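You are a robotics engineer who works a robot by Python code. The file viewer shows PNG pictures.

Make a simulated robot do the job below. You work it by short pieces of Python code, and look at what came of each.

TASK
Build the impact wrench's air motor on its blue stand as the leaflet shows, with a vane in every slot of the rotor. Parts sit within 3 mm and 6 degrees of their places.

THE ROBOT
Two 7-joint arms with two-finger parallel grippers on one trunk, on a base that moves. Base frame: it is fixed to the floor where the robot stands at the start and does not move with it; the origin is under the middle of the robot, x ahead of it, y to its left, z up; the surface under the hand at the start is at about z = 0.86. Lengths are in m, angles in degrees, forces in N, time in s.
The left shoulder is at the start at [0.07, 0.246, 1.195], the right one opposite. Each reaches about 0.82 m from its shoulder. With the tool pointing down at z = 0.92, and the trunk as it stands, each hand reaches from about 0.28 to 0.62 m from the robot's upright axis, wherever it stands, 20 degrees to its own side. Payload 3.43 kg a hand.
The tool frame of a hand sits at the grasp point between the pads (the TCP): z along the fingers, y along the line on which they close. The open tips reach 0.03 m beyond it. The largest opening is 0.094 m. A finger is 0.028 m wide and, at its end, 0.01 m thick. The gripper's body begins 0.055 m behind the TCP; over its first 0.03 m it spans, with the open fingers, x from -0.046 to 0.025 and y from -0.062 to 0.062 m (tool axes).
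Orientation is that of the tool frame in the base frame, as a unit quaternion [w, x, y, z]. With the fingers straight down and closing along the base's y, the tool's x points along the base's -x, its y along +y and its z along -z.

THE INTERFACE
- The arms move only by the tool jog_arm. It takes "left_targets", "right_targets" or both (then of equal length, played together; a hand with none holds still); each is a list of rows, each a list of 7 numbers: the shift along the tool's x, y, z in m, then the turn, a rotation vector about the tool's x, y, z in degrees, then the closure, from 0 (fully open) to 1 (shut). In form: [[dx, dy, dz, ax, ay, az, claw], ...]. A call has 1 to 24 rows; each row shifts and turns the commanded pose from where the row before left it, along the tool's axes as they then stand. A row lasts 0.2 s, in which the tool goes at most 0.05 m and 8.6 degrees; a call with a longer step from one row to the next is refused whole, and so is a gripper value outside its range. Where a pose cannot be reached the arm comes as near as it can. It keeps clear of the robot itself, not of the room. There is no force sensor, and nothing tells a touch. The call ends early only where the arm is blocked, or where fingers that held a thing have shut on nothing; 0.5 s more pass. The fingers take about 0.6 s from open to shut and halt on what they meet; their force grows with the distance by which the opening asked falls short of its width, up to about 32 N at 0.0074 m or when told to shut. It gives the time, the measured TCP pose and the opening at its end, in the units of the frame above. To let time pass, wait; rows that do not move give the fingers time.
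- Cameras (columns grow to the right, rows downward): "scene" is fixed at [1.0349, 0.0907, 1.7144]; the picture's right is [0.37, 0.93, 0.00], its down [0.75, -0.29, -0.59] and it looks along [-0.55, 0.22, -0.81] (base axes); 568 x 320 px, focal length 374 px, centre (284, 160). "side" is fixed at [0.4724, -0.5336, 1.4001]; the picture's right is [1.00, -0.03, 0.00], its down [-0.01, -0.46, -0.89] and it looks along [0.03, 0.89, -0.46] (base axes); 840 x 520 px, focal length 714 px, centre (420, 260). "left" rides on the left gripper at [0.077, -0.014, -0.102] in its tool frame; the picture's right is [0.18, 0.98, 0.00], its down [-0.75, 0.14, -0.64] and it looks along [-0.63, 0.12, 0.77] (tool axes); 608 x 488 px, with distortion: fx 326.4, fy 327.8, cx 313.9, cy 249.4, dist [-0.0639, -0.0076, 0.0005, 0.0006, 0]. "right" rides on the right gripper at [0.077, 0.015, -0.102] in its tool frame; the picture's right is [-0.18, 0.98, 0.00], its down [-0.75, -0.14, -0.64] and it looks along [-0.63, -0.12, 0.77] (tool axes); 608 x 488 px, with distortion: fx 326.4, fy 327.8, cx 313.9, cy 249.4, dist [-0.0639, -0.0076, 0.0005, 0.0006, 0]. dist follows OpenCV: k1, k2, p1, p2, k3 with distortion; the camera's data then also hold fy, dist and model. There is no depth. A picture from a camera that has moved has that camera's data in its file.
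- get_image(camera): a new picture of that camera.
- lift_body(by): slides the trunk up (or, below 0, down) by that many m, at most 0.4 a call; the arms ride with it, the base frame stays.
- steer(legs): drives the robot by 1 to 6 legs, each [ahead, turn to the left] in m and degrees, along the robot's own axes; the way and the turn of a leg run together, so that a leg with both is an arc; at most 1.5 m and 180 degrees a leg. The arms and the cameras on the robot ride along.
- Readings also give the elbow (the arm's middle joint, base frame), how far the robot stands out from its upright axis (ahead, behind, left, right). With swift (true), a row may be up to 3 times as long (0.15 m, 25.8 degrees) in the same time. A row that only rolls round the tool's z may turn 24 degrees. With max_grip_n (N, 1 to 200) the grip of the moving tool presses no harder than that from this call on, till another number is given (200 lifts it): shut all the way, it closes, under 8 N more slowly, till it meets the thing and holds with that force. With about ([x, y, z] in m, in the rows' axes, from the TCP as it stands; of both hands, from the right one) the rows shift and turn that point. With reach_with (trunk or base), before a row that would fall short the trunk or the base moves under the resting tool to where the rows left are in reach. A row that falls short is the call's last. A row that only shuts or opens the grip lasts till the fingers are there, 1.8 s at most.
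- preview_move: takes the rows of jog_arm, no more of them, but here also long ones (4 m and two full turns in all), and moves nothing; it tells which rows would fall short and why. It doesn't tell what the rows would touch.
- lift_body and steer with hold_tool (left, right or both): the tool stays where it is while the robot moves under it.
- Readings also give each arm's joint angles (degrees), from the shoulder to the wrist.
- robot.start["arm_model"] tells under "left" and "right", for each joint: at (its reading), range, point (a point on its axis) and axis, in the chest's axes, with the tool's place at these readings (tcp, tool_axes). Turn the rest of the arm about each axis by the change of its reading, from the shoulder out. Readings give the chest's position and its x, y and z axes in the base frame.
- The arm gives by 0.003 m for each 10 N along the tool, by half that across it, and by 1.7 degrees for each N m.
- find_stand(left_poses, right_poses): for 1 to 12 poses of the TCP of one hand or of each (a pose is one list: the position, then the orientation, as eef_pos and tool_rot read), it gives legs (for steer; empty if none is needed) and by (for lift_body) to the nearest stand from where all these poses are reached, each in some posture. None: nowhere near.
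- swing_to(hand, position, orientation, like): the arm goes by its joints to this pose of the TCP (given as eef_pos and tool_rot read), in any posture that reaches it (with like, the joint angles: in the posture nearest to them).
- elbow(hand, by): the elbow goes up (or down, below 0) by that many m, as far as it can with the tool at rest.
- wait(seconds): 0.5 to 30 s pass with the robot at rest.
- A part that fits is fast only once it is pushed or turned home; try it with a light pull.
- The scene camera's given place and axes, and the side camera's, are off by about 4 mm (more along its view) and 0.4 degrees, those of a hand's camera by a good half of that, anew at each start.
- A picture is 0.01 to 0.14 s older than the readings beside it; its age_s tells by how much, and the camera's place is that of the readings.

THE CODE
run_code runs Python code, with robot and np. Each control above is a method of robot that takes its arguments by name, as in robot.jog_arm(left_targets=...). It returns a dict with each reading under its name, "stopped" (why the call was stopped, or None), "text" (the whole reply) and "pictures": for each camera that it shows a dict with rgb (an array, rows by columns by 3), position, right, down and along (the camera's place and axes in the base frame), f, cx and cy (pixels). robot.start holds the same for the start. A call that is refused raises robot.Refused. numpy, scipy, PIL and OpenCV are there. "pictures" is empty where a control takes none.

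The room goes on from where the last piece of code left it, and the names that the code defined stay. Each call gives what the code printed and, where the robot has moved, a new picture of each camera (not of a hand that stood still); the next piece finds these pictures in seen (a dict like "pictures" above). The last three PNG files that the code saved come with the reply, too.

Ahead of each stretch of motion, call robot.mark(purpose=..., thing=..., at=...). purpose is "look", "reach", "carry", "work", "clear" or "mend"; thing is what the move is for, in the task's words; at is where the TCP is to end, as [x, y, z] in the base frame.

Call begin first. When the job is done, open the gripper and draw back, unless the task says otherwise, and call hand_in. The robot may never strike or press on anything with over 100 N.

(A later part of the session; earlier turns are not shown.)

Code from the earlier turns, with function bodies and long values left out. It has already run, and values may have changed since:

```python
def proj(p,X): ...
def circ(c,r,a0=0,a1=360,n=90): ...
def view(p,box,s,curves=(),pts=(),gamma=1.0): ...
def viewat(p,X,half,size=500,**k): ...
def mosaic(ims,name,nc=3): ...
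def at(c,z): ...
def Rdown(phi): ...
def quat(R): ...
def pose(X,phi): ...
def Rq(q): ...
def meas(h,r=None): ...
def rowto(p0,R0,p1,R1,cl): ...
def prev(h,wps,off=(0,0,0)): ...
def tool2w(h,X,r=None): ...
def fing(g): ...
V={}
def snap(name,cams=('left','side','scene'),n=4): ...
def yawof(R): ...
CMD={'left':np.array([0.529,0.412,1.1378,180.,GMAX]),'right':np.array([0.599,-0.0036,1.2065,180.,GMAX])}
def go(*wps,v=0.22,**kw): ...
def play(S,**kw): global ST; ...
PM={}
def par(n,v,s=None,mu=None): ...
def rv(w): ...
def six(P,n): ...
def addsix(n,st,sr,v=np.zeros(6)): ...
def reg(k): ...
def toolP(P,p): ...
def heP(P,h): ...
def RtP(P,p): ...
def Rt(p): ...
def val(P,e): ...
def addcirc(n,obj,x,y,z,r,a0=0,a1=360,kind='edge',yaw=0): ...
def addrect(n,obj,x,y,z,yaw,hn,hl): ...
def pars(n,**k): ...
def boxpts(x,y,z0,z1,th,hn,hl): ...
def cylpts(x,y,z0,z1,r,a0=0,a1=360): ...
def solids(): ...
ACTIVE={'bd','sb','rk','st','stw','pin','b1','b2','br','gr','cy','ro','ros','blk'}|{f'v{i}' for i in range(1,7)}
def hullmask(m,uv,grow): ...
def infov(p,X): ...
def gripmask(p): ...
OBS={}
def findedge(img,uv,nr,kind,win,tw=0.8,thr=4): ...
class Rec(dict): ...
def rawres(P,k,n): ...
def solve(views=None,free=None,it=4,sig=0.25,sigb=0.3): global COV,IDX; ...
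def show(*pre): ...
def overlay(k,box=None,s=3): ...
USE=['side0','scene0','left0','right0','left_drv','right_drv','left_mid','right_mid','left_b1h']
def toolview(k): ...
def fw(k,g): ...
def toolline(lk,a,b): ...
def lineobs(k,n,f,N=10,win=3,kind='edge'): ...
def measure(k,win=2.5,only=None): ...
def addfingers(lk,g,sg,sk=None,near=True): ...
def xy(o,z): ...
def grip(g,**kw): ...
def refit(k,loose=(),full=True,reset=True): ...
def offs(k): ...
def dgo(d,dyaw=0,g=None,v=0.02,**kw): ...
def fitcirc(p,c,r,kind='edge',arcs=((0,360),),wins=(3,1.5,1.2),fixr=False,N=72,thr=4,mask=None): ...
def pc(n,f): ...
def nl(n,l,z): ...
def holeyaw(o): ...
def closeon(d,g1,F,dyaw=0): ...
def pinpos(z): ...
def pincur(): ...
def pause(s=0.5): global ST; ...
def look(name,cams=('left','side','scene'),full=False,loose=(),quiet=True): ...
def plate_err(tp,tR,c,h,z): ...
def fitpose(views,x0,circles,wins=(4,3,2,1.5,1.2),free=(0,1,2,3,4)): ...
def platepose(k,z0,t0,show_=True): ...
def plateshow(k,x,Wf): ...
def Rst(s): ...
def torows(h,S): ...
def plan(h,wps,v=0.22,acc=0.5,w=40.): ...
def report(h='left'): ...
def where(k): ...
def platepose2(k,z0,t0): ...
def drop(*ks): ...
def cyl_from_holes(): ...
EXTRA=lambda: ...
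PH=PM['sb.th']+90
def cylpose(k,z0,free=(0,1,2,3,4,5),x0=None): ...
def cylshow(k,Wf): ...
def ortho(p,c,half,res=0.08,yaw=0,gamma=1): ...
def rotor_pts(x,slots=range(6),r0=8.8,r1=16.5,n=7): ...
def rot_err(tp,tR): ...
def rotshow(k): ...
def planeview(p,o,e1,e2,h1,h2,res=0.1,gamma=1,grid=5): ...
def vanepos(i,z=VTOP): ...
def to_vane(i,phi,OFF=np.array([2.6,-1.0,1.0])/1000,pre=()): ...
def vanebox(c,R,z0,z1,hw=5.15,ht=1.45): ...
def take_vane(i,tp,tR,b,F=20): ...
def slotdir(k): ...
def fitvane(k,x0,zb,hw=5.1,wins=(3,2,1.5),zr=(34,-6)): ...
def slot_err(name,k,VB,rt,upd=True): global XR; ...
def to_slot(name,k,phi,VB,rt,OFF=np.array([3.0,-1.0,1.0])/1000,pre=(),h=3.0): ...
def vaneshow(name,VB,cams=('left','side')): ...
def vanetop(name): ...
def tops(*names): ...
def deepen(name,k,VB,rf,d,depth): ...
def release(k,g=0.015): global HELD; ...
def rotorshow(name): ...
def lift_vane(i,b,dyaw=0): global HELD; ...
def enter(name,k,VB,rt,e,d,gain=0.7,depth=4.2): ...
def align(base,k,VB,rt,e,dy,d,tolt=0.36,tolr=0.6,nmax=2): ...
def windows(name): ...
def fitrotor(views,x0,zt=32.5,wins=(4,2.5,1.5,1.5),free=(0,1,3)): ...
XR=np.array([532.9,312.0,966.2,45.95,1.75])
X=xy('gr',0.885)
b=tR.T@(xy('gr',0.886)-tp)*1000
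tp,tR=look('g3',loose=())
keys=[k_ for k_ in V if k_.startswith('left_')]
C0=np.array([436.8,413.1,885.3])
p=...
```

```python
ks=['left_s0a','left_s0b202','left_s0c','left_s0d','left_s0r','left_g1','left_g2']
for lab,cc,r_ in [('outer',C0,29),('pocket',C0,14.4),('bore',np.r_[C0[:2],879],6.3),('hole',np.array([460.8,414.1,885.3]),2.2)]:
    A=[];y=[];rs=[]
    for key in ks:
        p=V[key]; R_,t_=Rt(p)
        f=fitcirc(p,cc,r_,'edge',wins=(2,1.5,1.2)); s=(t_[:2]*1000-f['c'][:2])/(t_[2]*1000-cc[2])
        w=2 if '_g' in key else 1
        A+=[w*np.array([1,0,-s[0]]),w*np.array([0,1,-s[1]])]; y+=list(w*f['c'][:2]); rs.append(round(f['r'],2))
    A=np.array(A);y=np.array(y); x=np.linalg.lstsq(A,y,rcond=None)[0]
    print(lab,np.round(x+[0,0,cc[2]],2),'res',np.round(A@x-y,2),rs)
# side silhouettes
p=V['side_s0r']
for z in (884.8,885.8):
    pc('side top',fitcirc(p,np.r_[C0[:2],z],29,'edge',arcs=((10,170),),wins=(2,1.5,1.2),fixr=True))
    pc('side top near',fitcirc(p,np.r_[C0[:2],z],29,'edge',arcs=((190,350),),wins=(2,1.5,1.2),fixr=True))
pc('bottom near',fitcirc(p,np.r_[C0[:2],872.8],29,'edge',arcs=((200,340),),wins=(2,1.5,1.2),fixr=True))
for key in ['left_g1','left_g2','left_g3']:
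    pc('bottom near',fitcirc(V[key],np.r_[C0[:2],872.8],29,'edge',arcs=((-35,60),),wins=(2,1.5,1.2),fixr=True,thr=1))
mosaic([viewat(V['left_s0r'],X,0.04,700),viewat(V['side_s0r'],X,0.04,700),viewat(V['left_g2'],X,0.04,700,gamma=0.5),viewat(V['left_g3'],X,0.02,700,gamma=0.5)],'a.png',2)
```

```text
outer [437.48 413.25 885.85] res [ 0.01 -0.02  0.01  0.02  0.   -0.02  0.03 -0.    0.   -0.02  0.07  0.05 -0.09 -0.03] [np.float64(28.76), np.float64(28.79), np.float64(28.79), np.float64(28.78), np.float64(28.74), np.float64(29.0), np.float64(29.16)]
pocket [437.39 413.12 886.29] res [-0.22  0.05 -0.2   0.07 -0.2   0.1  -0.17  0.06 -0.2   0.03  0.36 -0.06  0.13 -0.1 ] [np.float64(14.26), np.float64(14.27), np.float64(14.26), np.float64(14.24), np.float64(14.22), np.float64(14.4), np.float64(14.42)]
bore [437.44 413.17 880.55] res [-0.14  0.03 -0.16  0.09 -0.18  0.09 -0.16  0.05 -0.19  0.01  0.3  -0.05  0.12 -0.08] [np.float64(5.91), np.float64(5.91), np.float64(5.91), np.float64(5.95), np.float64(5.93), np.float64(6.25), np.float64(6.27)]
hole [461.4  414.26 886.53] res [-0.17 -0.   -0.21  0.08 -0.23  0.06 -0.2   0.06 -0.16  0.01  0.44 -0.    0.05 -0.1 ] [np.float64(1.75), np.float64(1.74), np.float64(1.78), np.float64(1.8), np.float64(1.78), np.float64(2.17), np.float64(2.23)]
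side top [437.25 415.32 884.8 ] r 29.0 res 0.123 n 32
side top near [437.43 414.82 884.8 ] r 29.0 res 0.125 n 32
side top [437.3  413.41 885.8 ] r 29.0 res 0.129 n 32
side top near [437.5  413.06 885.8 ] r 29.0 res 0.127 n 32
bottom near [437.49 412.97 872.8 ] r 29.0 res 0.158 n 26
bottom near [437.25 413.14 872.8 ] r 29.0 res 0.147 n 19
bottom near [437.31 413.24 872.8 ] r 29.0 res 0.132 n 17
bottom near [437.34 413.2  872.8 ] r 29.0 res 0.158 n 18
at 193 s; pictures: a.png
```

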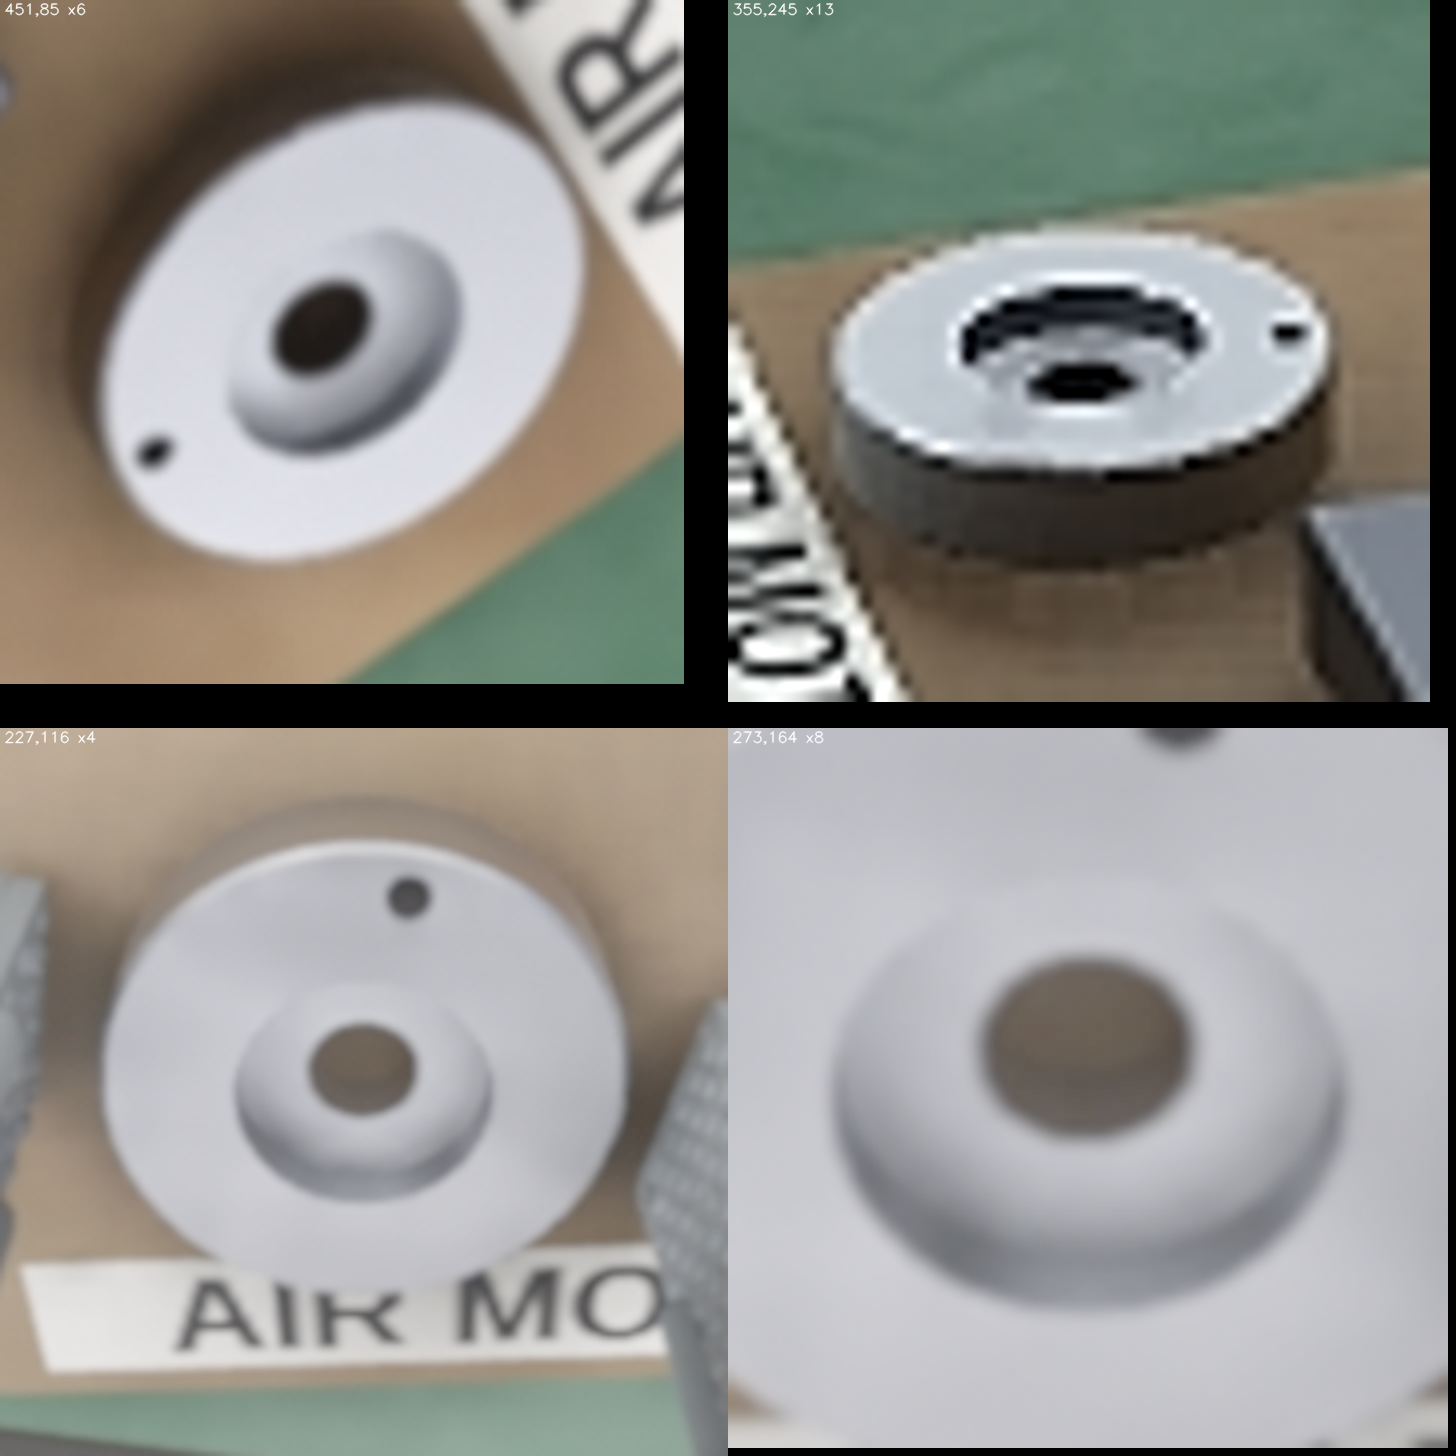

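```python
ZB=tp[2]*1000-872.8
def inhand(key,ZB=ZB,c0=(-1.5,0)):
    p=toolview(key)
    fb=fitcirc(p,[c0[0],c0[1],ZB-7.75],6.3,wins=(3,1.5,1.2)); fh=fitcirc(p,[c0[0]+24,c0[1],ZB-13.7],2.2,wins=(3,1.5,1.2)); fo=fitcirc(p,[c0[0],c0[1],ZB-13.05],29,wins=(2,1.5,1.2)); fp=fitcirc(p,[c0[0],c0[1],ZB-13.5],14.3,wins=(2,1.5,1.2))
    for l_,f in (('bore',fb),('hole',fh),('outer',fo),('pocket',fp)): pc(l_,f)
    return fb,fh,fo,fp
F0=inhand('left_g3')
ACTIVE.discard('gr'); HELD=[cylpts(-1.5,0,ZB-14,ZB,30)]
SC=np.array([XR[0],XR[1],0])/1000
T=SC+[0,0,(998.6+7+ZB)/1000]-Rdown(PH)@np.array([-0.0015,0,0])-np.array([0.002,-0.0005,0.0005])
robot.mark(purpose='carry',thing='grey end plate',at=[SC[0],SC[1],(966.3+ZB)/1000])
c=CMD['left'][:3].copy()
S=plan('left',[(np.r_[c[:2],1.06],None,None,0.07,0.16),(np.r_[T[:2],1.06],PH,None,0.018),(T,None,None,0,0.04)])
print(np.round(S,3))
play(S)
tp,tR=look('g4')
F1=inhand('left_g4')
X=xy('st',0.99)
mosaic([viewat(V['left_g4'],X,0.05,800),viewat(V['side_g4'],X,0.05,700)],'a.png',2)
```

```text
bore [-1.55  0.05 24.94] r 6.19 res 0.037 n 72
hole [22.37  0.06 18.99] r 2.21 res 0.05 n 72
outer [-1.39 -0.02 19.64] r 28.98 res 0.146 n 58
pocket [-1.63  0.11 19.19] r 14.28 res 0.064 n 62
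[[  0.438   0.414   0.915   2.499   0.      0.   ]
 [  0.438   0.414   0.942   2.499   0.      0.   ]
 [  0.438   0.414   0.973   2.499   0.      0.   ]
 [  0.438   0.414   1.004   3.121   0.      0.   ]
 [  0.443   0.408   1.03    8.701   0.      0.   ]
 [  0.449   0.402   1.042  15.23    0.      0.   ]
 [  0.455   0.395   1.05   22.039   0.      0.   ]
 [  0.462   0.388   1.054  29.08    0.      0.   ]
 [  0.468   0.381   1.057  36.326   0.      0.   ]
 [  0.475   0.374   1.059  43.757   0.      0.   ]
 [  0.482   0.367   1.06   51.36    0.      0.   ]
 [  0.489   0.359   1.06   59.091   0.      0.   ]
 [  0.496   0.352   1.06   66.831   0.      0.   ]
 [  0.503   0.344   1.06   74.572   0.      0.   ]
 [  0.51    0.336   1.06   82.312   0.      0.   ]
 [  0.517   0.329   1.06   90.052   0.      0.   ]
 [  0.523   0.322   1.059  97.248   0.      0.   ]
 [  0.528   0.317   1.055 102.571   0.      0.   ]
 [  0.531   0.314   1.044 105.318   0.      0.   ]
 [  0.531   0.314   1.038 105.374   0.      0.   ]]
20 rows t=198.1 stop=None cmd=[  0.5306   0.3139   1.0378 105.3739   0.       0.    ] meas-cmd=[ 0.8  0.4 -0.1] [-0.07 -0.09 -0.42] gap=0.0574 q=[122.9, 76.6, 60.5, 122.0, 63.3, 107.3, 114.2]
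left_g4 tool [ 532.3   312.02 1038.71] -cmd [ 1.69 -1.91  0.92] rot [-0.08 -0.01 -0.29] 9 curves
bore [-1.45  0.04 24.94] r 6.25 res 0.081 n 72
hole [22.43  0.02 18.99] r 2.26 res 0.047 n 72
outer [-1.3   0.07 19.64] r 29.0 res 0.144 n 59
pocket [-1.54  0.06 19.19] r 14.28 res 0.058 n 56
at 198 s; pictures: scene, left, side, a.png
```

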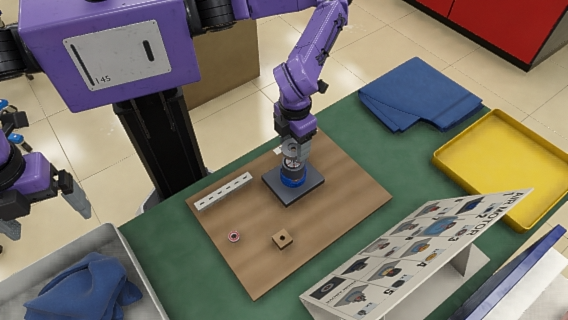

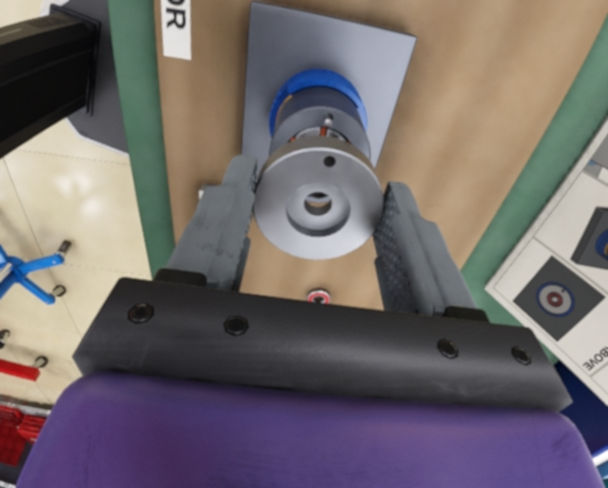

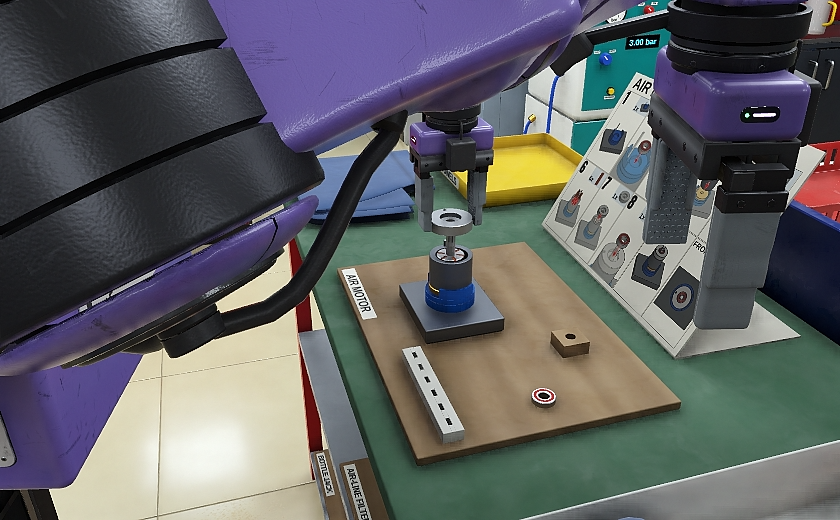

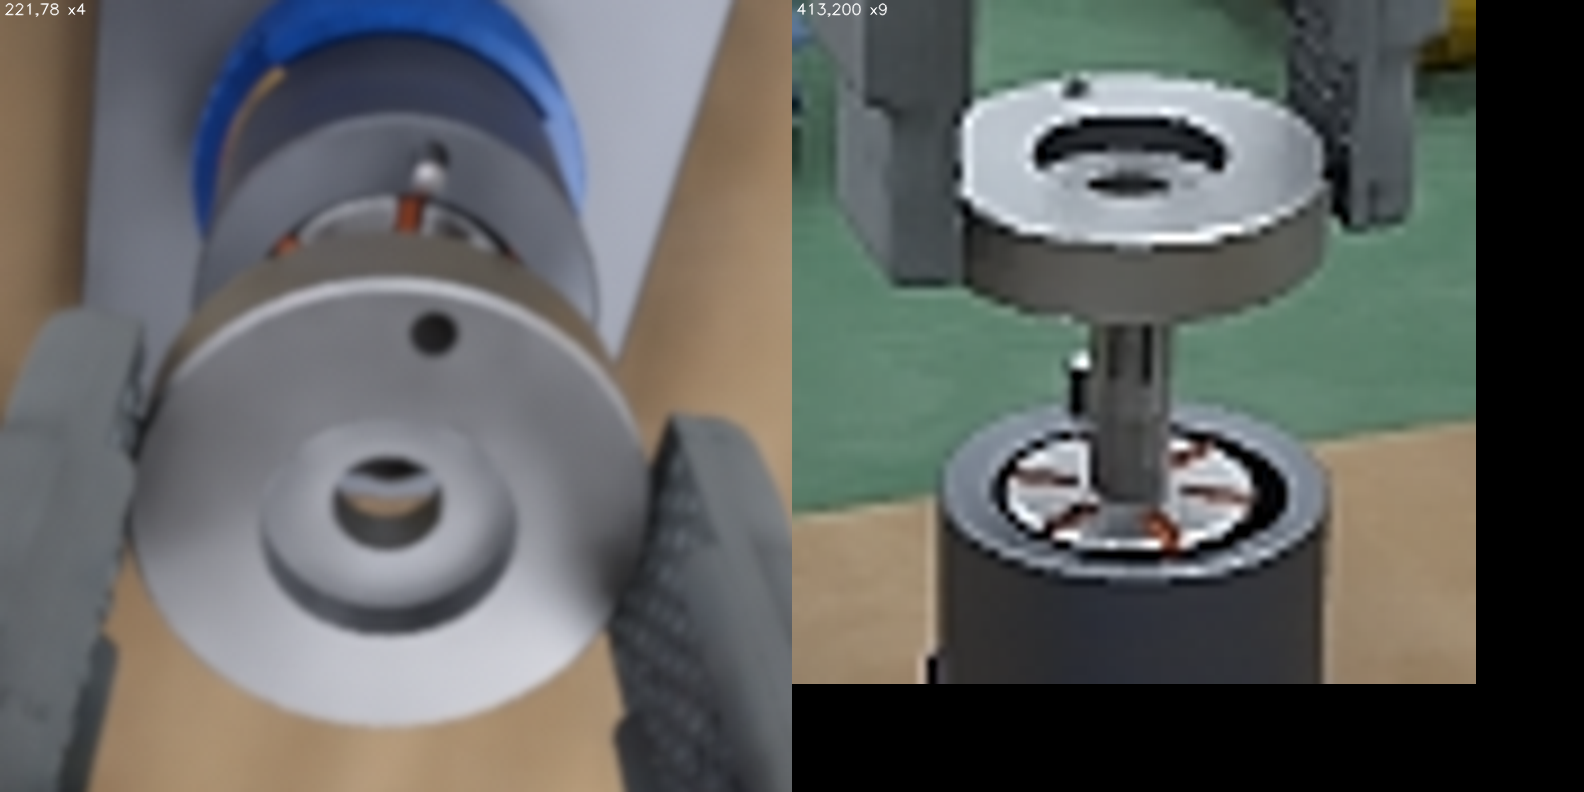

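```python
print([k_ for k_ in V if k_.startswith('left_s')])
A=[];y=[]
ims=[]
for key in [k_ for k_ in V if k_.startswith('left_s') and k_[6] in '012345' and k_[7] in 'ad']:
    p=V[key]; R_,t_=Rt(p); cc=np.array([533.0,312.0,998.6])
    f=fitcirc(p,cc,4.4,'edge',wins=(1.5,1.2,1.2)); s=(t_[:2]*1000-f['c'][:2])/(t_[2]*1000-cc[2])
    pc(key,f); A+=[np.array([1,0,-s[0]]),np.array([0,1,-s[1]])]; y+=list(f['c'][:2])
    ims.append(viewat(p,cc/1000,0.012,300))
A=np.array(A);y=np.array(y); x=np.linalg.lstsq(A,y,rcond=None)[0]
print(np.round(x+[0,0,998.6],2),np.round(A@x-y,2))
mosaic(ims,'a.png',4)
ec,eh,dy=plate_err(tp,tR,[-1.45,0.05],[22.45,0.03],ZB)
print('plate centre',np.round((tp+tR@np.array([-1.45,0.05,ZB])/1000)*1000,2), 'stand',xy('st',0)*1000, pinpos(0)*1000)
p=V['side_g4']; cb=(tp+tR@np.array([-1.45,0.05,ZB-13.05])/1000)*1000
pc('side top',fitcirc(p,cb,29,'edge',arcs=((40,160),(215,345)),wins=(2,1.5,1.2),fixr=True))
pc('side pocket',fitcirc(p,cb+[0,0,.45],14.3,'edge',arcs=((-10,190),),wins=(2,1.5,1.2)))
pc('side rotor',fitcirc(p,[533,312,966.2],17,'edge',arcs=((-50,60),(130,230)),wins=(1.5,1.2)))
```

```text
['left_s4a', 'left_s4b114', 'left_s4c', 'left_s4d', 'left_s5a', 'left_s5b131', 'left_s5b132', 'left_s5b133', 'left_s5b134', 'left_s5c', 'left_s5d', 'left_s3a', 'left_s3b151', 'left_s3c', 'left_s3d', 'left_s2a', 'left_s2b168', 'left_s2c', 'left_s2d', 'left_s1a', 'left_s1b185', 'left_s1c', 'left_s1d', 'left_s0a', 'left_s0b202', 'left_s0b203', 'left_s0c', 'left_s0d', 'left_s0r']
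left_s4a [533.41 311.13 998.6 ] r 4.76 res 0.132 n 50
left_s4d [533.43 310.6  998.6 ] r 4.59 res 0.07 n 60
left_s5a [533.77 312.14 998.6 ] r 4.71 res 0.121 n 39
left_s5d [532.49 311.96 998.6 ] r 4.49 res 0.316 n 28
left_s3a [532.29 311.16 998.6 ] r 4.7 res 0.1 n 53
left_s3d [532.16 310.31 998.6 ] r 4.64 res 0.085 n 61
left_s2a [531.79 311.83 998.6 ] r 4.5 res 0.13 n 43
left_s2d [533.33 311.75 998.6 ] r 4.67 res 0.21 n 24
left_s1a [532.41 312.89 998.6 ] r 4.58 res 0.16 n 48
left_s1d [532.1  312.79 998.6 ] r 4.69 res 0.12 n 56
left_s0a [533.39 312.97 998.6 ] r 4.71 res 0.13 n 40
left_s0d [533.41 312.77 998.6 ] r 4.54 res 0.078 n 53
[ 532.82  311.87 1000.46] [-0.16  0.08 -0.06  0.4  -0.17 -0.22  1.29 -0.03  0.18 -0.01  0.18  0.65  0.25  0.   -1.4   0.07 -0.01 -0.37  0.22 -0.13 -0.18 -0.38 -0.15 -0.06]
to go: centre [0.31 1.93] hole [0.2 2. ] yaw 0.22 bottom z 1006.02
plate centre [ 532.73  310.59 1006.02] stand [533.0446 312.5156   0.    ] [526.6931 335.6599   0.    ]
side top [ 532.26  312.36 1019.07] r 29.0 res 0.233 n 49
side pocket [ 531.96  313.08 1019.52] r 13.82 res 0.047 n 40
side rotor [532.8  310.15 966.2 ] r 18.36 res 0.134 n 42
at 198 s; pictures: a.png
```

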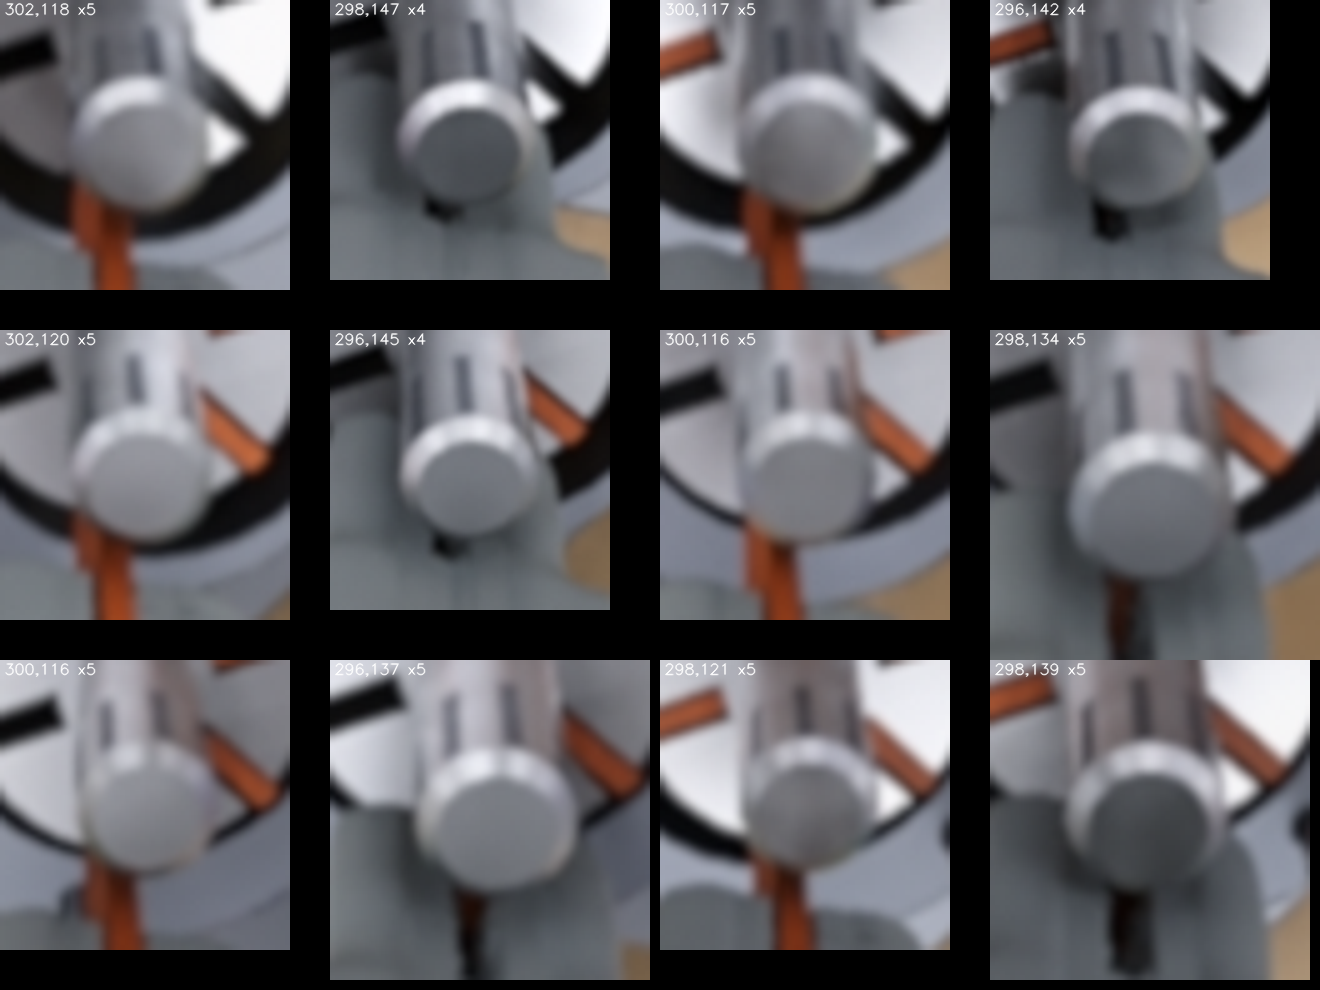

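```python
print([(n,len(OBS[(kk,n)][0]),round(float(np.median(rawres(PM,kk,n))),2),round(float(np.std(rawres(PM,kk,n))),2)) for kk,n in OBS if kk=='left_g4'])
p=V['left_g4']
pc('cyl top',fitcirc(p,[533.7,312.6,966.3],29,'edge',arcs=((PH-80,PH+90),),wins=(2,1.5,1.2),fixr=True))
for key in ['left_s4a','left_s4d','left_s5a','left_s3a','left_s0r']:
    a0=V[key]['cmd'][3]
    pc(key+' cyl top',fitcirc(V[key],[533.7,312.6,966.3],29,'edge',arcs=((a0-80,a0+90),),wins=(2,1.5,1.2),fixr=True))
    print(np.round(V[key]['cmd'],4),np.round(offs(key)*1000,2),np.round((V[key]['tp']-V[key]['cmd'][:3])*1000,2))
print(np.round((p['tp']-p['cmd'][:3])*1000,2), six(PM,'v_left_g4'))
cv=[circ(pinpos(0.977),0.0015),circ(pinpos(0.9663),0.002),circ(np.array([0.533,0.312,0.9662]),0.018),circ(np.array([0.5337,0.3126,0.9663]),0.029)]
mosaic([viewat(V[kk],pinpos(0.97),0.02,700,curves=cv) for kk in ('left_g4','left_s4a')],'a.png',2)
```

```text
[('bd0', 46, -0.09, 0.04), ('bd2', 32, 0.04, 0.09), ('lb0', 16, -0.04, 0.08), ('lb2', 16, -0.21, 0.05), ('sb0', 48, -0.08, 0.04), ('sb2', 55, 0.09, 0.11), ('st_f0', 7, 0.13, 0.37), ('st_f1', 18, -0.01, 0.52), ('b2_r', 6, 1.0, 0.05)]
cyl top [534.   311.58 966.3 ] r 29.0 res 0.168 n 32
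left_s4a cyl top [533.59 312.72 966.3 ] r 29.0 res 0.114 n 28
[  0.5366   0.2902   1.0284 105.9267   0.       0.    ] [ 2.09 -0.9   1.44] [ 1.71 -1.76  1.1 ]
left_s4d cyl top [533.56 312.17 966.3 ] r 29.0 res 0.075 n 26
[  0.5371   0.2912   0.9984 105.9267   0.       0.    ] [ 2.1  -2.27 -0.32] [ 2.1  -2.27 -0.32]
left_s5a cyl top [534.08 312.91 966.3 ] r 29.0 res 0.39 n 33
[  0.5541   0.3069   1.0279 166.0697   0.       0.    ] [ 2.22 -0.84  1.1 ] [ 1.28 -1.56  1.36]
left_s3a cyl top [533.66 312.33 966.3 ] r 29.0 res 0.147 n 22
[ 0.5144  0.2958  1.0284 45.8905  0.      0.    ] [1.9  0.09 0.29] [2.05 0.85 0.02]
left_s0r cyl top [534.36 312.34 966.3 ] r 29.0 res 0.274 n 19
[   0.5469    0.3281    1.0085 -133.95      0.015     0.    ] [0.64 1.29 0.12] [-0.05  1.66  0.3 ]
[ 1.84 -0.79  1.38] (array([-0.0002, -0.0011, -0.0005]), array([[ 1.    , -0.0001,  0.0007],
       [ 0.0001,  1.    ,  0.0009],
       [-0.0007, -0.0009,  1.    ]]))
at 198 s; pictures: a.png
```

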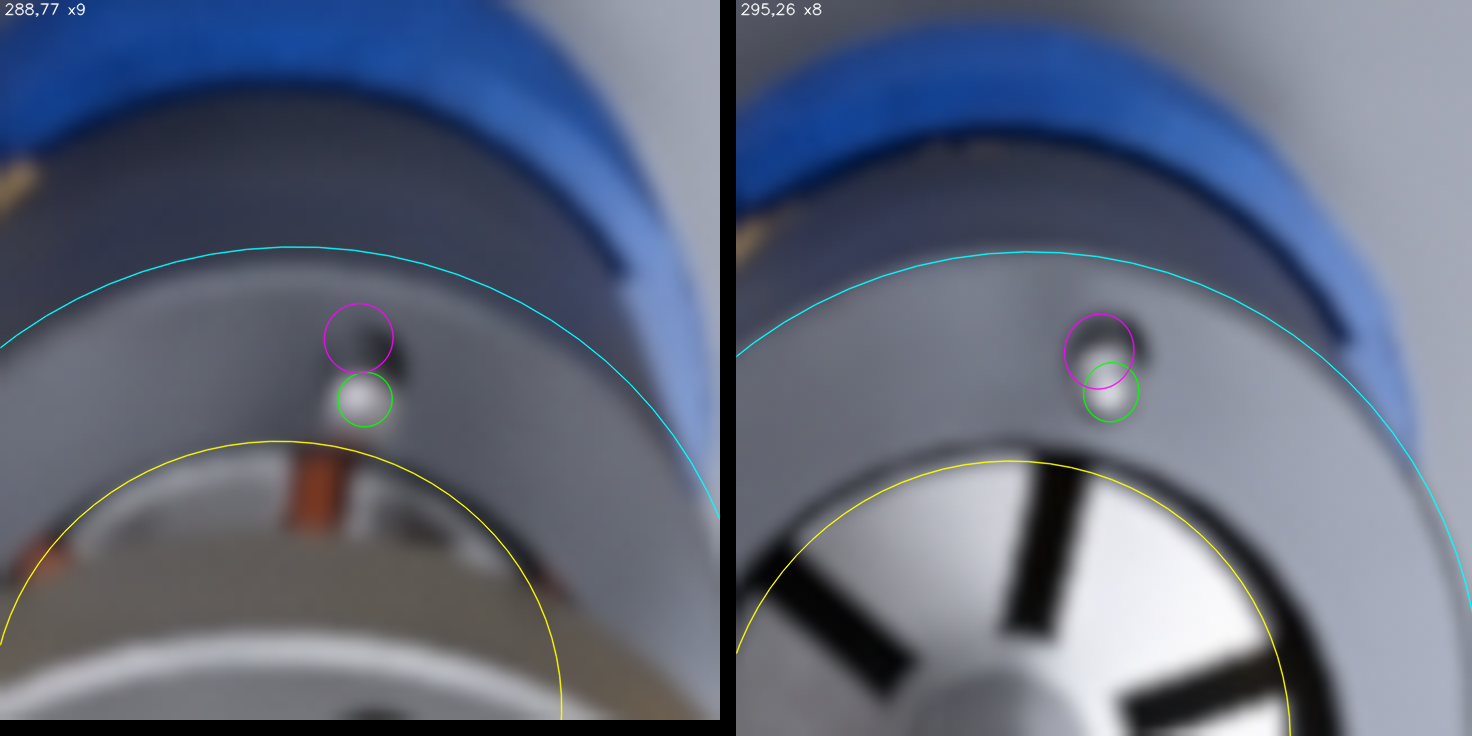

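```python
drop('left_g4')
def gcheck(name):
    tp,tR=look(name,('left','side')); key='left_'+name; p=V[key]
    print('reading-cmd',np.round((p['tp']-p['cmd'][:3])*1000,2))
    q=toolview(key)
    pc('hole',fitcirc(q,[22.43,0.02,ZB-13.7],2.2,wins=(3,1.5,1.2))); pc('outer',fitcirc(q,[-1.3,0.05,ZB-13.05],29,wins=(2,1.5,1.2)))
    print('plate bottom centre',np.round((tp+tR@np.array([-1.45,0.05,ZB])/1000)*1000,2),'hole',np.round((tp+tR@np.array([22.45,0.03,ZB])/1000)*1000,2))
    try: pc('cyl top (533.7,312.55)',fitcirc(p,[533.7,312.6,966.3],29,'edge',arcs=((PH-50,PH+70),),wins=(2,1.5,1.2),fixr=True))
    except Exception as ex: print(ex)
    cb=(tp+tR@np.array([-1.45,0.05,ZB-13.05])/1000)*1000
    pc('side top',fitcirc(V['side_'+name],cb,29,'edge',arcs=((40,160),(215,345)),wins=(2,1.5,1.2),fixr=True))
    X=cb/1000-[0,0,0.012]
    mosaic([viewat(p,X,0.045,800),viewat(V['side_'+name],X,0.05,700)],'a.png',2); drop(key)
    return tp,tR
c=CMD['left'][:3].copy()
go((c+[0.0005,0.0005,-0.003],CMD['left'][3]+0.25,None,0.001),(c+[0.0005,0.0005,-0.0105],None,None),v=0.010)
tp,tR=gcheck('g5')
```

```text
6 rows t=199.6 stop=None cmd=[  0.5311   0.3144   1.0273 105.6239   0.       0.    ] meas-cmd=[ 1.2 -0.1 -0.5] [ 0.07  0.09 -0.19] gap=0.0574 q=[121.7, 76.6, 59.9, 121.9, 63.1, 105.4, 115.5]
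left_g5 tool [ 532.97  314.   1027.9 ] -cmd [ 1.86 -0.43  0.61] rot [-0.14  0.03 -0.04] 11 curves
reading-cmd [ 2.52 -0.34  1.24]
hole [22.43  0.02 18.99] r 2.24 res 0.043 n 72
outer [-1.3   0.07 19.64] r 29.0 res 0.132 n 58
plate bottom centre [533.39 312.53 995.21] hole [526.95 335.55 995.16]
cyl top (533.7,312.55) [533.56 312.93 966.3 ] r 29.0 res 0.09 n 22
side top [ 533.73  312.71 1008.26] r 29.0 res 0.188 n 49
at 200 s; pictures: scene, left, side, a.png
```

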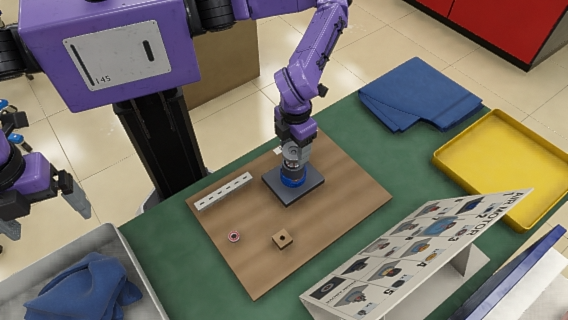

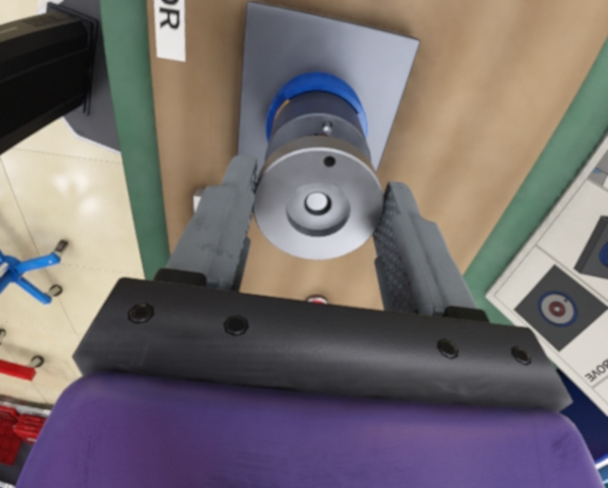

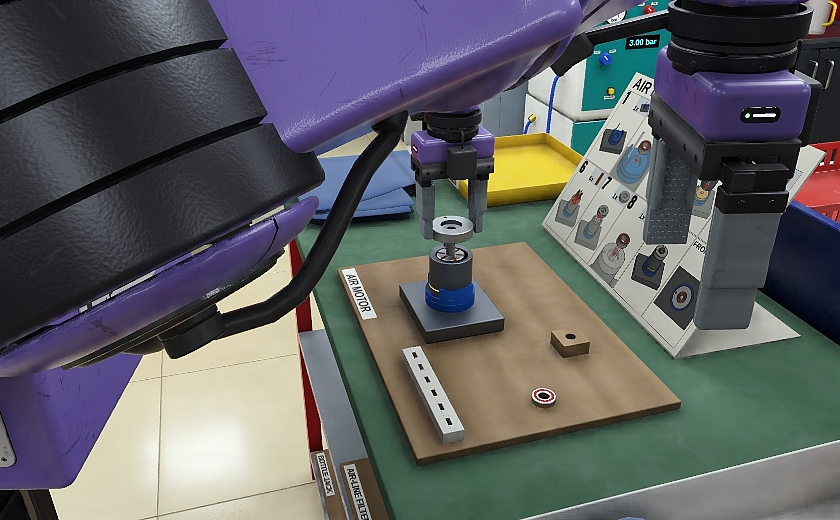

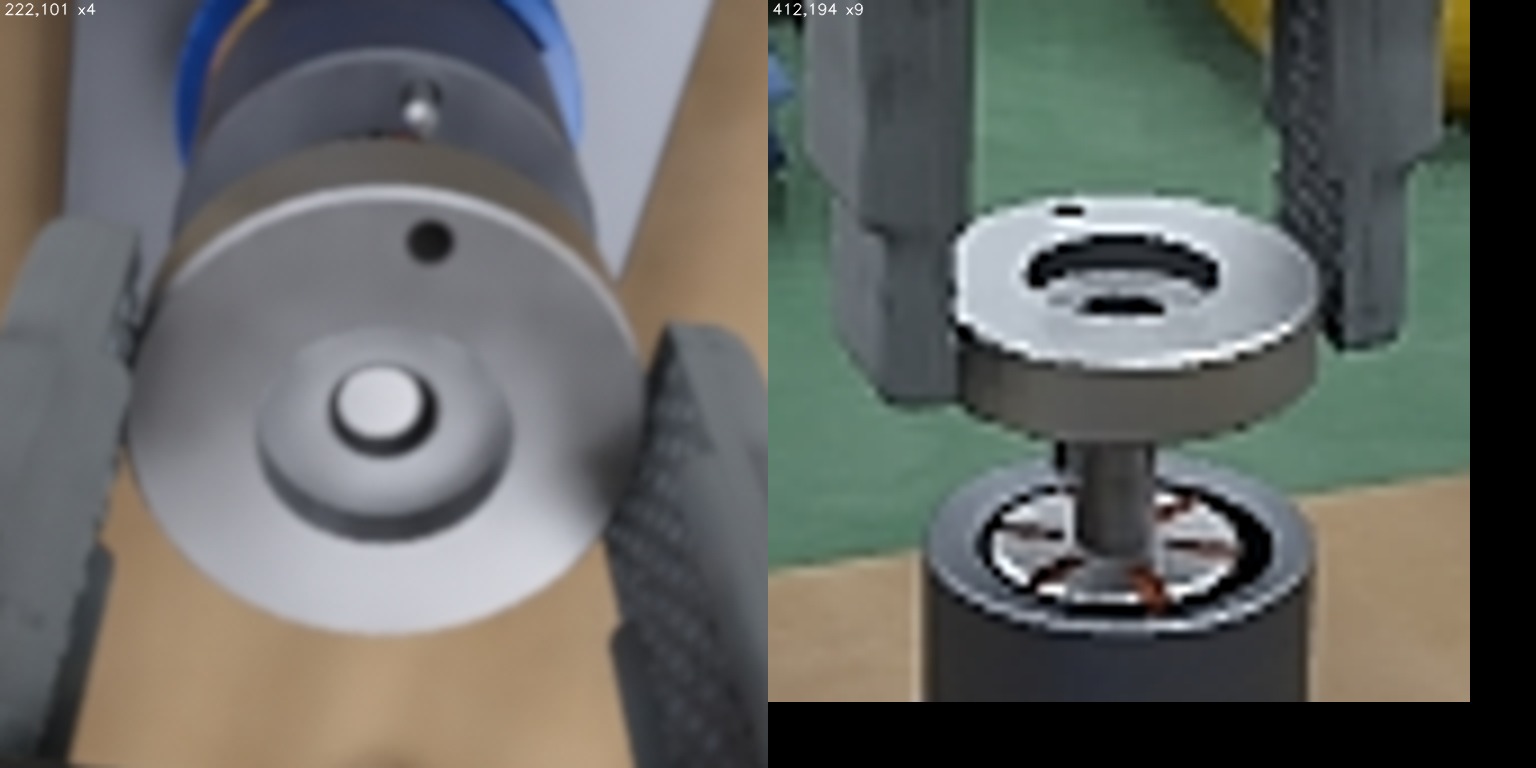

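```python
dgo([-0.00035,0.0,-0.016],dyaw=-0.1,v=0.015)
tp,tR=gcheck('g6')
```

```text
6 rows t=201.2 stop=None cmd=[  0.5308   0.3144   1.0113 105.5239   0.       0.    ] meas-cmd=[ 1.8  0.1 -0.9] [ 0.09 -0.07 -0.09] gap=0.0574 q=[119.9, 76.8, 59.0, 122.2, 62.6, 102.5, 117.0]
left_g6 tool [ 532.19  313.91 1011.19] -cmd [ 1.42 -0.52 -0.09] rot [-0.1  -0.07  0.06] 10 curves
reading-cmd [ 0.84 -0.27 -0.79]
hole [22.42  0.03 18.99] r 2.24 res 0.044 n 72
outer [-1.31  0.03 19.64] r 29.0 res 0.136 n 59
plate bottom centre [532.67 312.47 978.51] hole [526.23 335.48 978.46]
cyl top (533.7,312.55) [533.29 312.91 966.3 ] r 29.0 res 0.026 n 19
side top [533.17 313.39 991.56] r 29.0 res 0.204 n 49
at 201 s; pictures: scene, left, side, a.png
```

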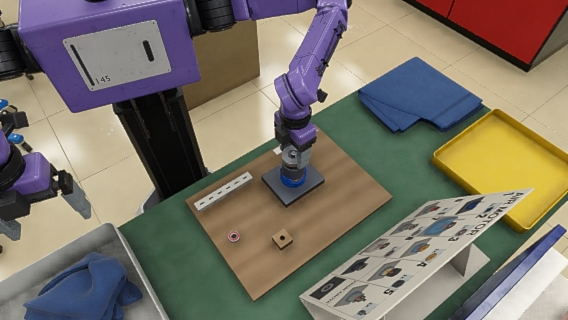

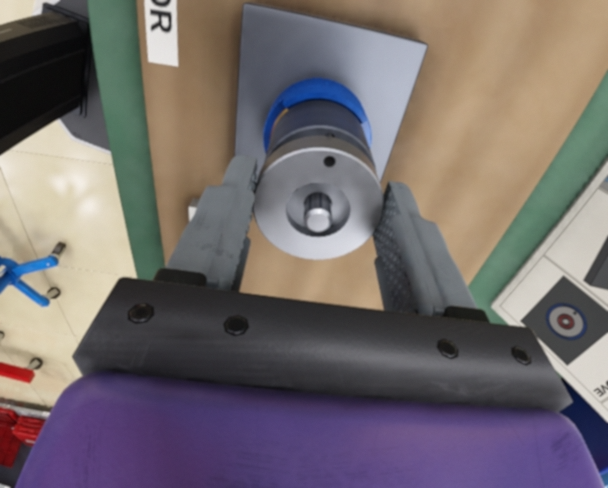

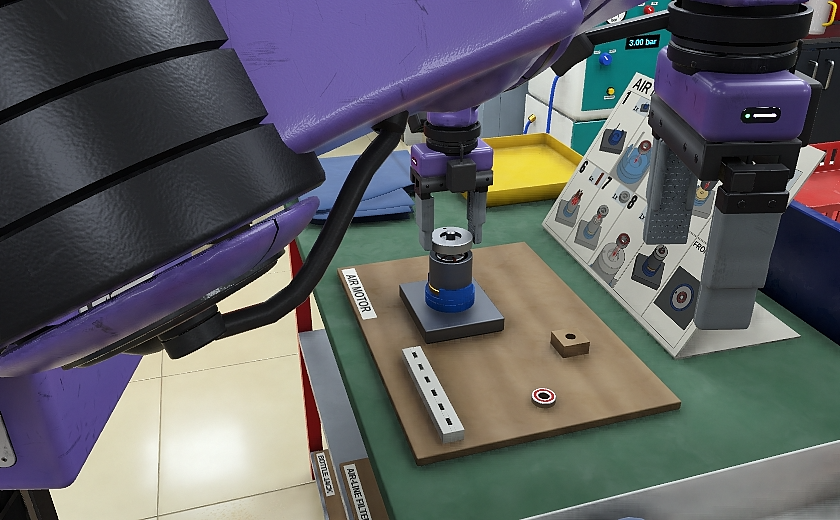

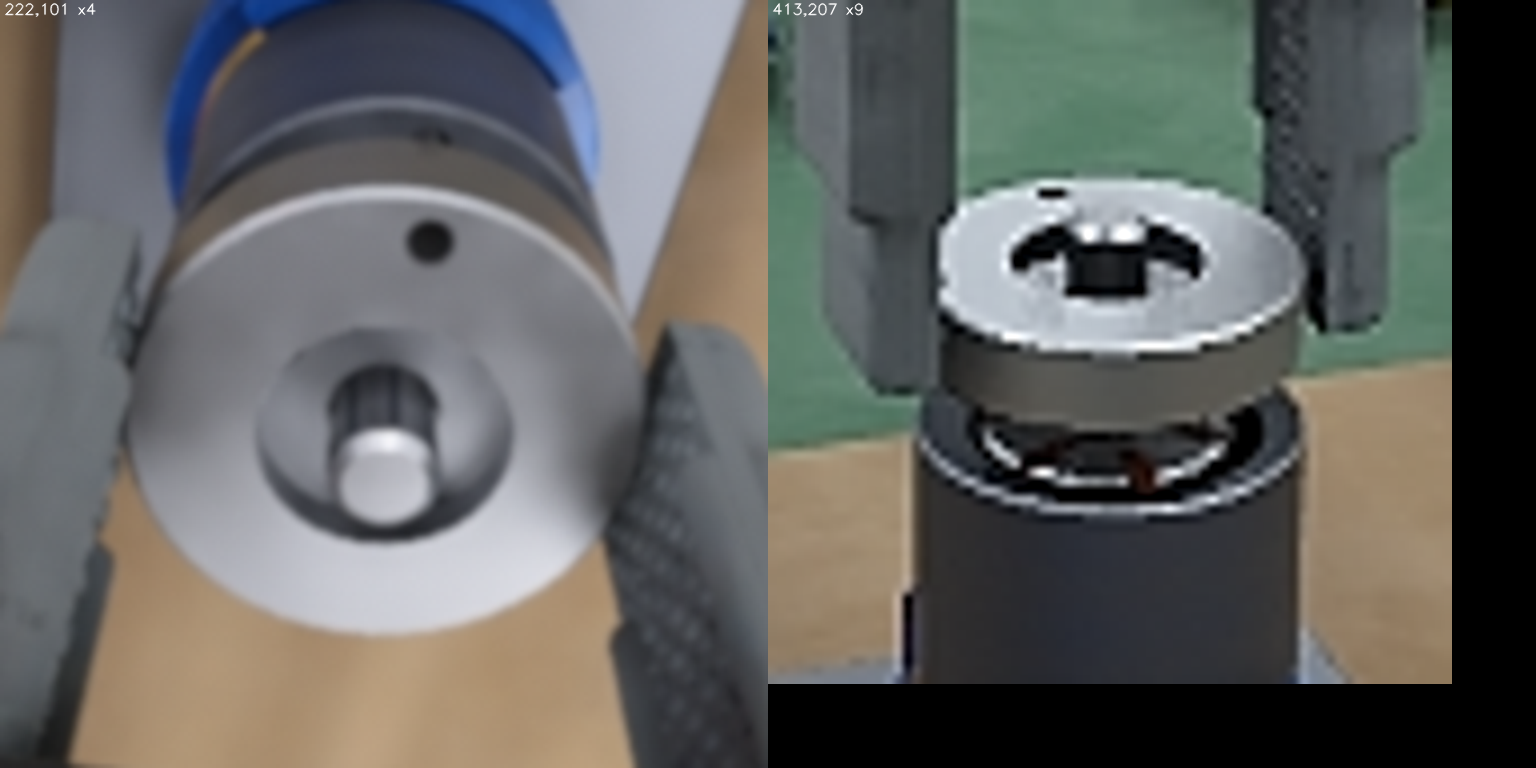

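```python
dgo([0.0001,0.0001,-0.005],dyaw=-0.1,v=0.007)
tp,tR=gcheck('g7')
```

```text
4 rows t=202.5 stop=None cmd=[  0.5309   0.3145   1.0063 105.4239   0.       0.    ] meas-cmd=[ 1.1 -0.7 -2.3] [ 0.09 -0.07  0.01] gap=0.0574 q=[119.3, 76.6, 58.7, 122.3, 62.5, 101.5, 117.7]
left_g7 tool [ 532.81  312.37 1005.75] -cmd [ 1.94 -2.16 -0.53] rot [-0.03 -0.01  0.14] 8 curves
reading-cmd [ 1.29 -1.37 -0.52]
hole [22.41  0.04 18.99] r 2.21 res 0.044 n 72
outer [-1.3   0.03 19.64] r 29.0 res 0.121 n 63
plate bottom centre [533.25 310.97 973.07] hole [526.82 333.98 973.05]
cyl top (533.7,312.55) [533.79 311.81 966.3 ] r 29.0 res 0.035 n 20
side top [533.05 312.43 986.12] r 29.0 res 0.228 n 46
at 202 s; pictures: scene, left, side, a.png
```

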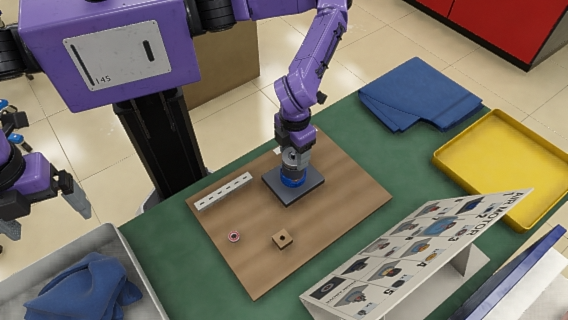

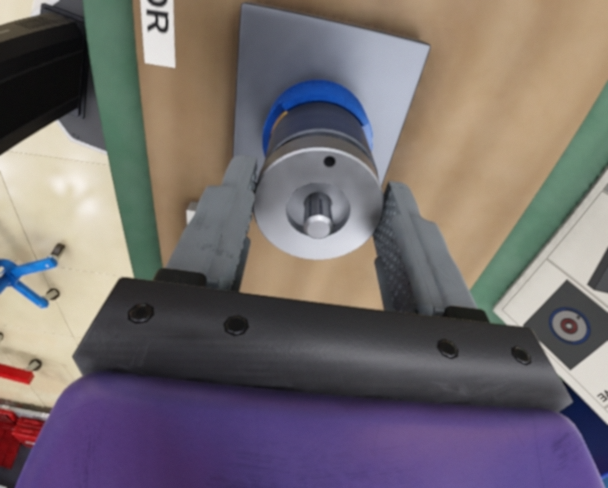

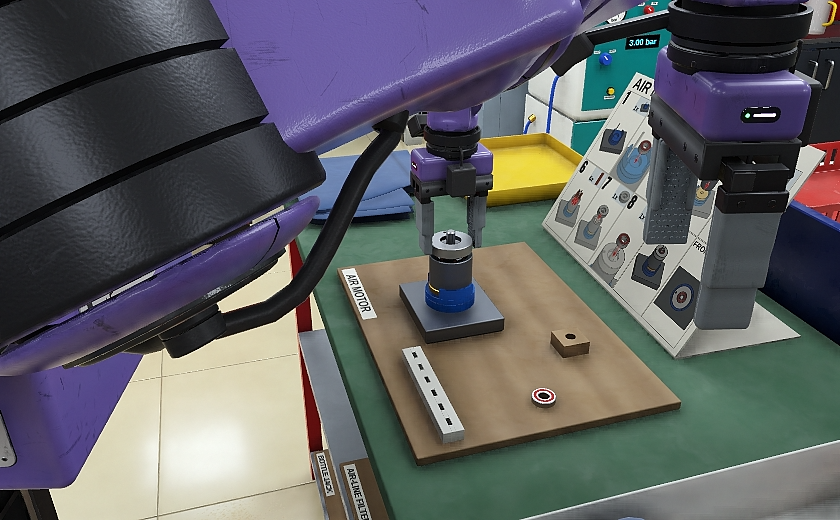

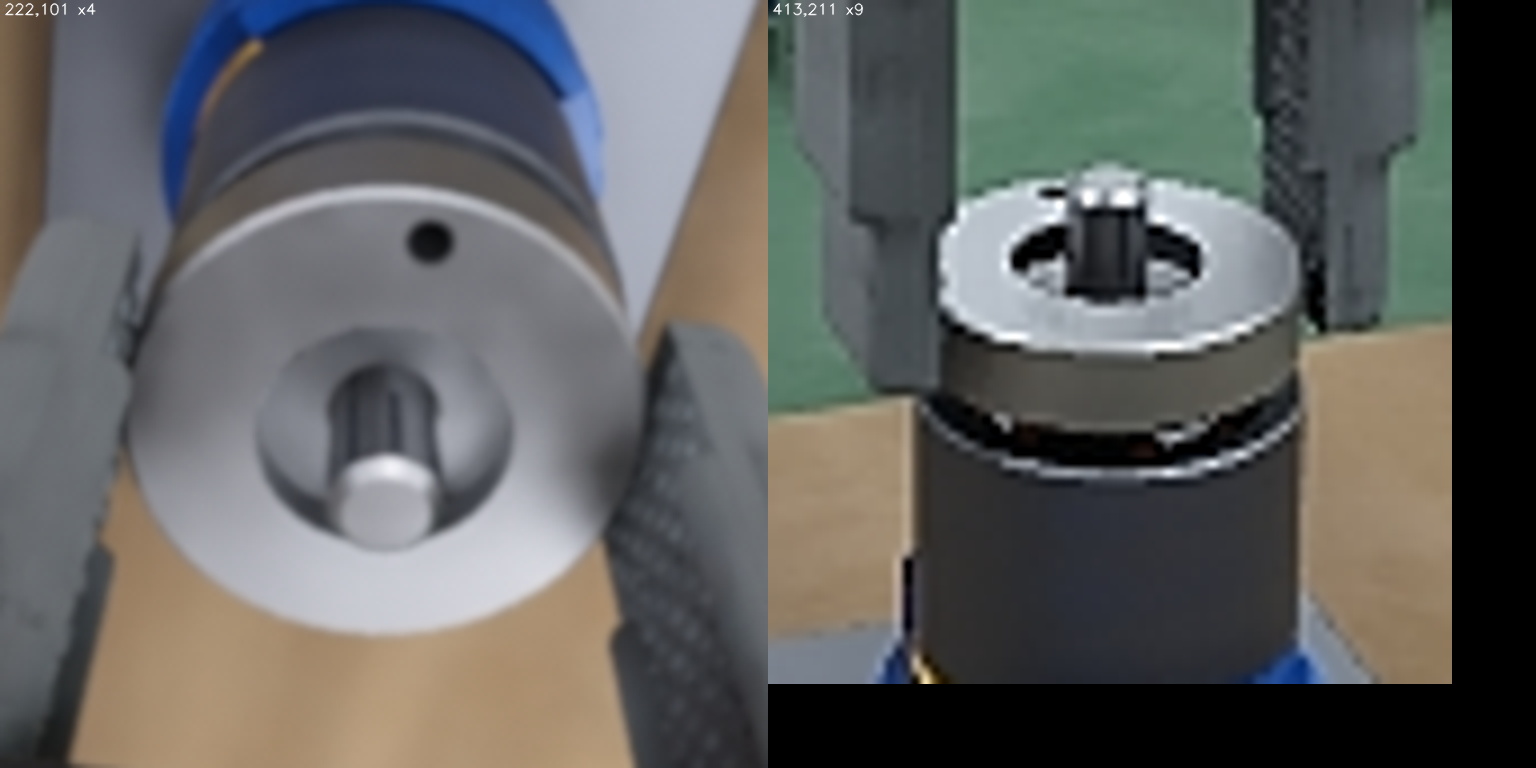

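```python
robot.mark(purpose='work',thing='grey end plate',at=[0.5328,0.3135,(966.3+ZB)/1000])
dgo([0.0,0.0003,-0.0098],v=0.010)
tp,tR=gcheck('g8')
```

```text
6 rows t=203.8 stop=None cmd=[  0.5309   0.3148   0.9965 105.4239   0.       0.    ] meas-cmd=[ 1.8 -0.2  1.5] [ 0.07  0.09 -0.06] gap=0.0574 q=[118.5, 76.6, 58.3, 122.1, 62.4, 100.3, 118.1]
left_g8 tool [532.4  313.83 999.25] -cmd [ 1.53 -1.    2.76] rot [-0.12  0.02  0.13] 10 curves
reading-cmd [ 1.36 -0.81  2.37]
hole [22.47  0.05 18.99] r 2.29 res 0.057 n 72
outer [-1.31  0.03 19.64] r 29.01 res 0.145 n 63
plate bottom centre [532.82 312.37 966.56] hole [526.39 335.39 966.52]
cyl top (533.7,312.55) [533.38 312.94 966.3 ] r 29.0 res 0.098 n 21
side top [533.38 312.84 979.61] r 29.0 res 0.181 n 44
at 204 s; pictures: scene, left, side, a.png
```

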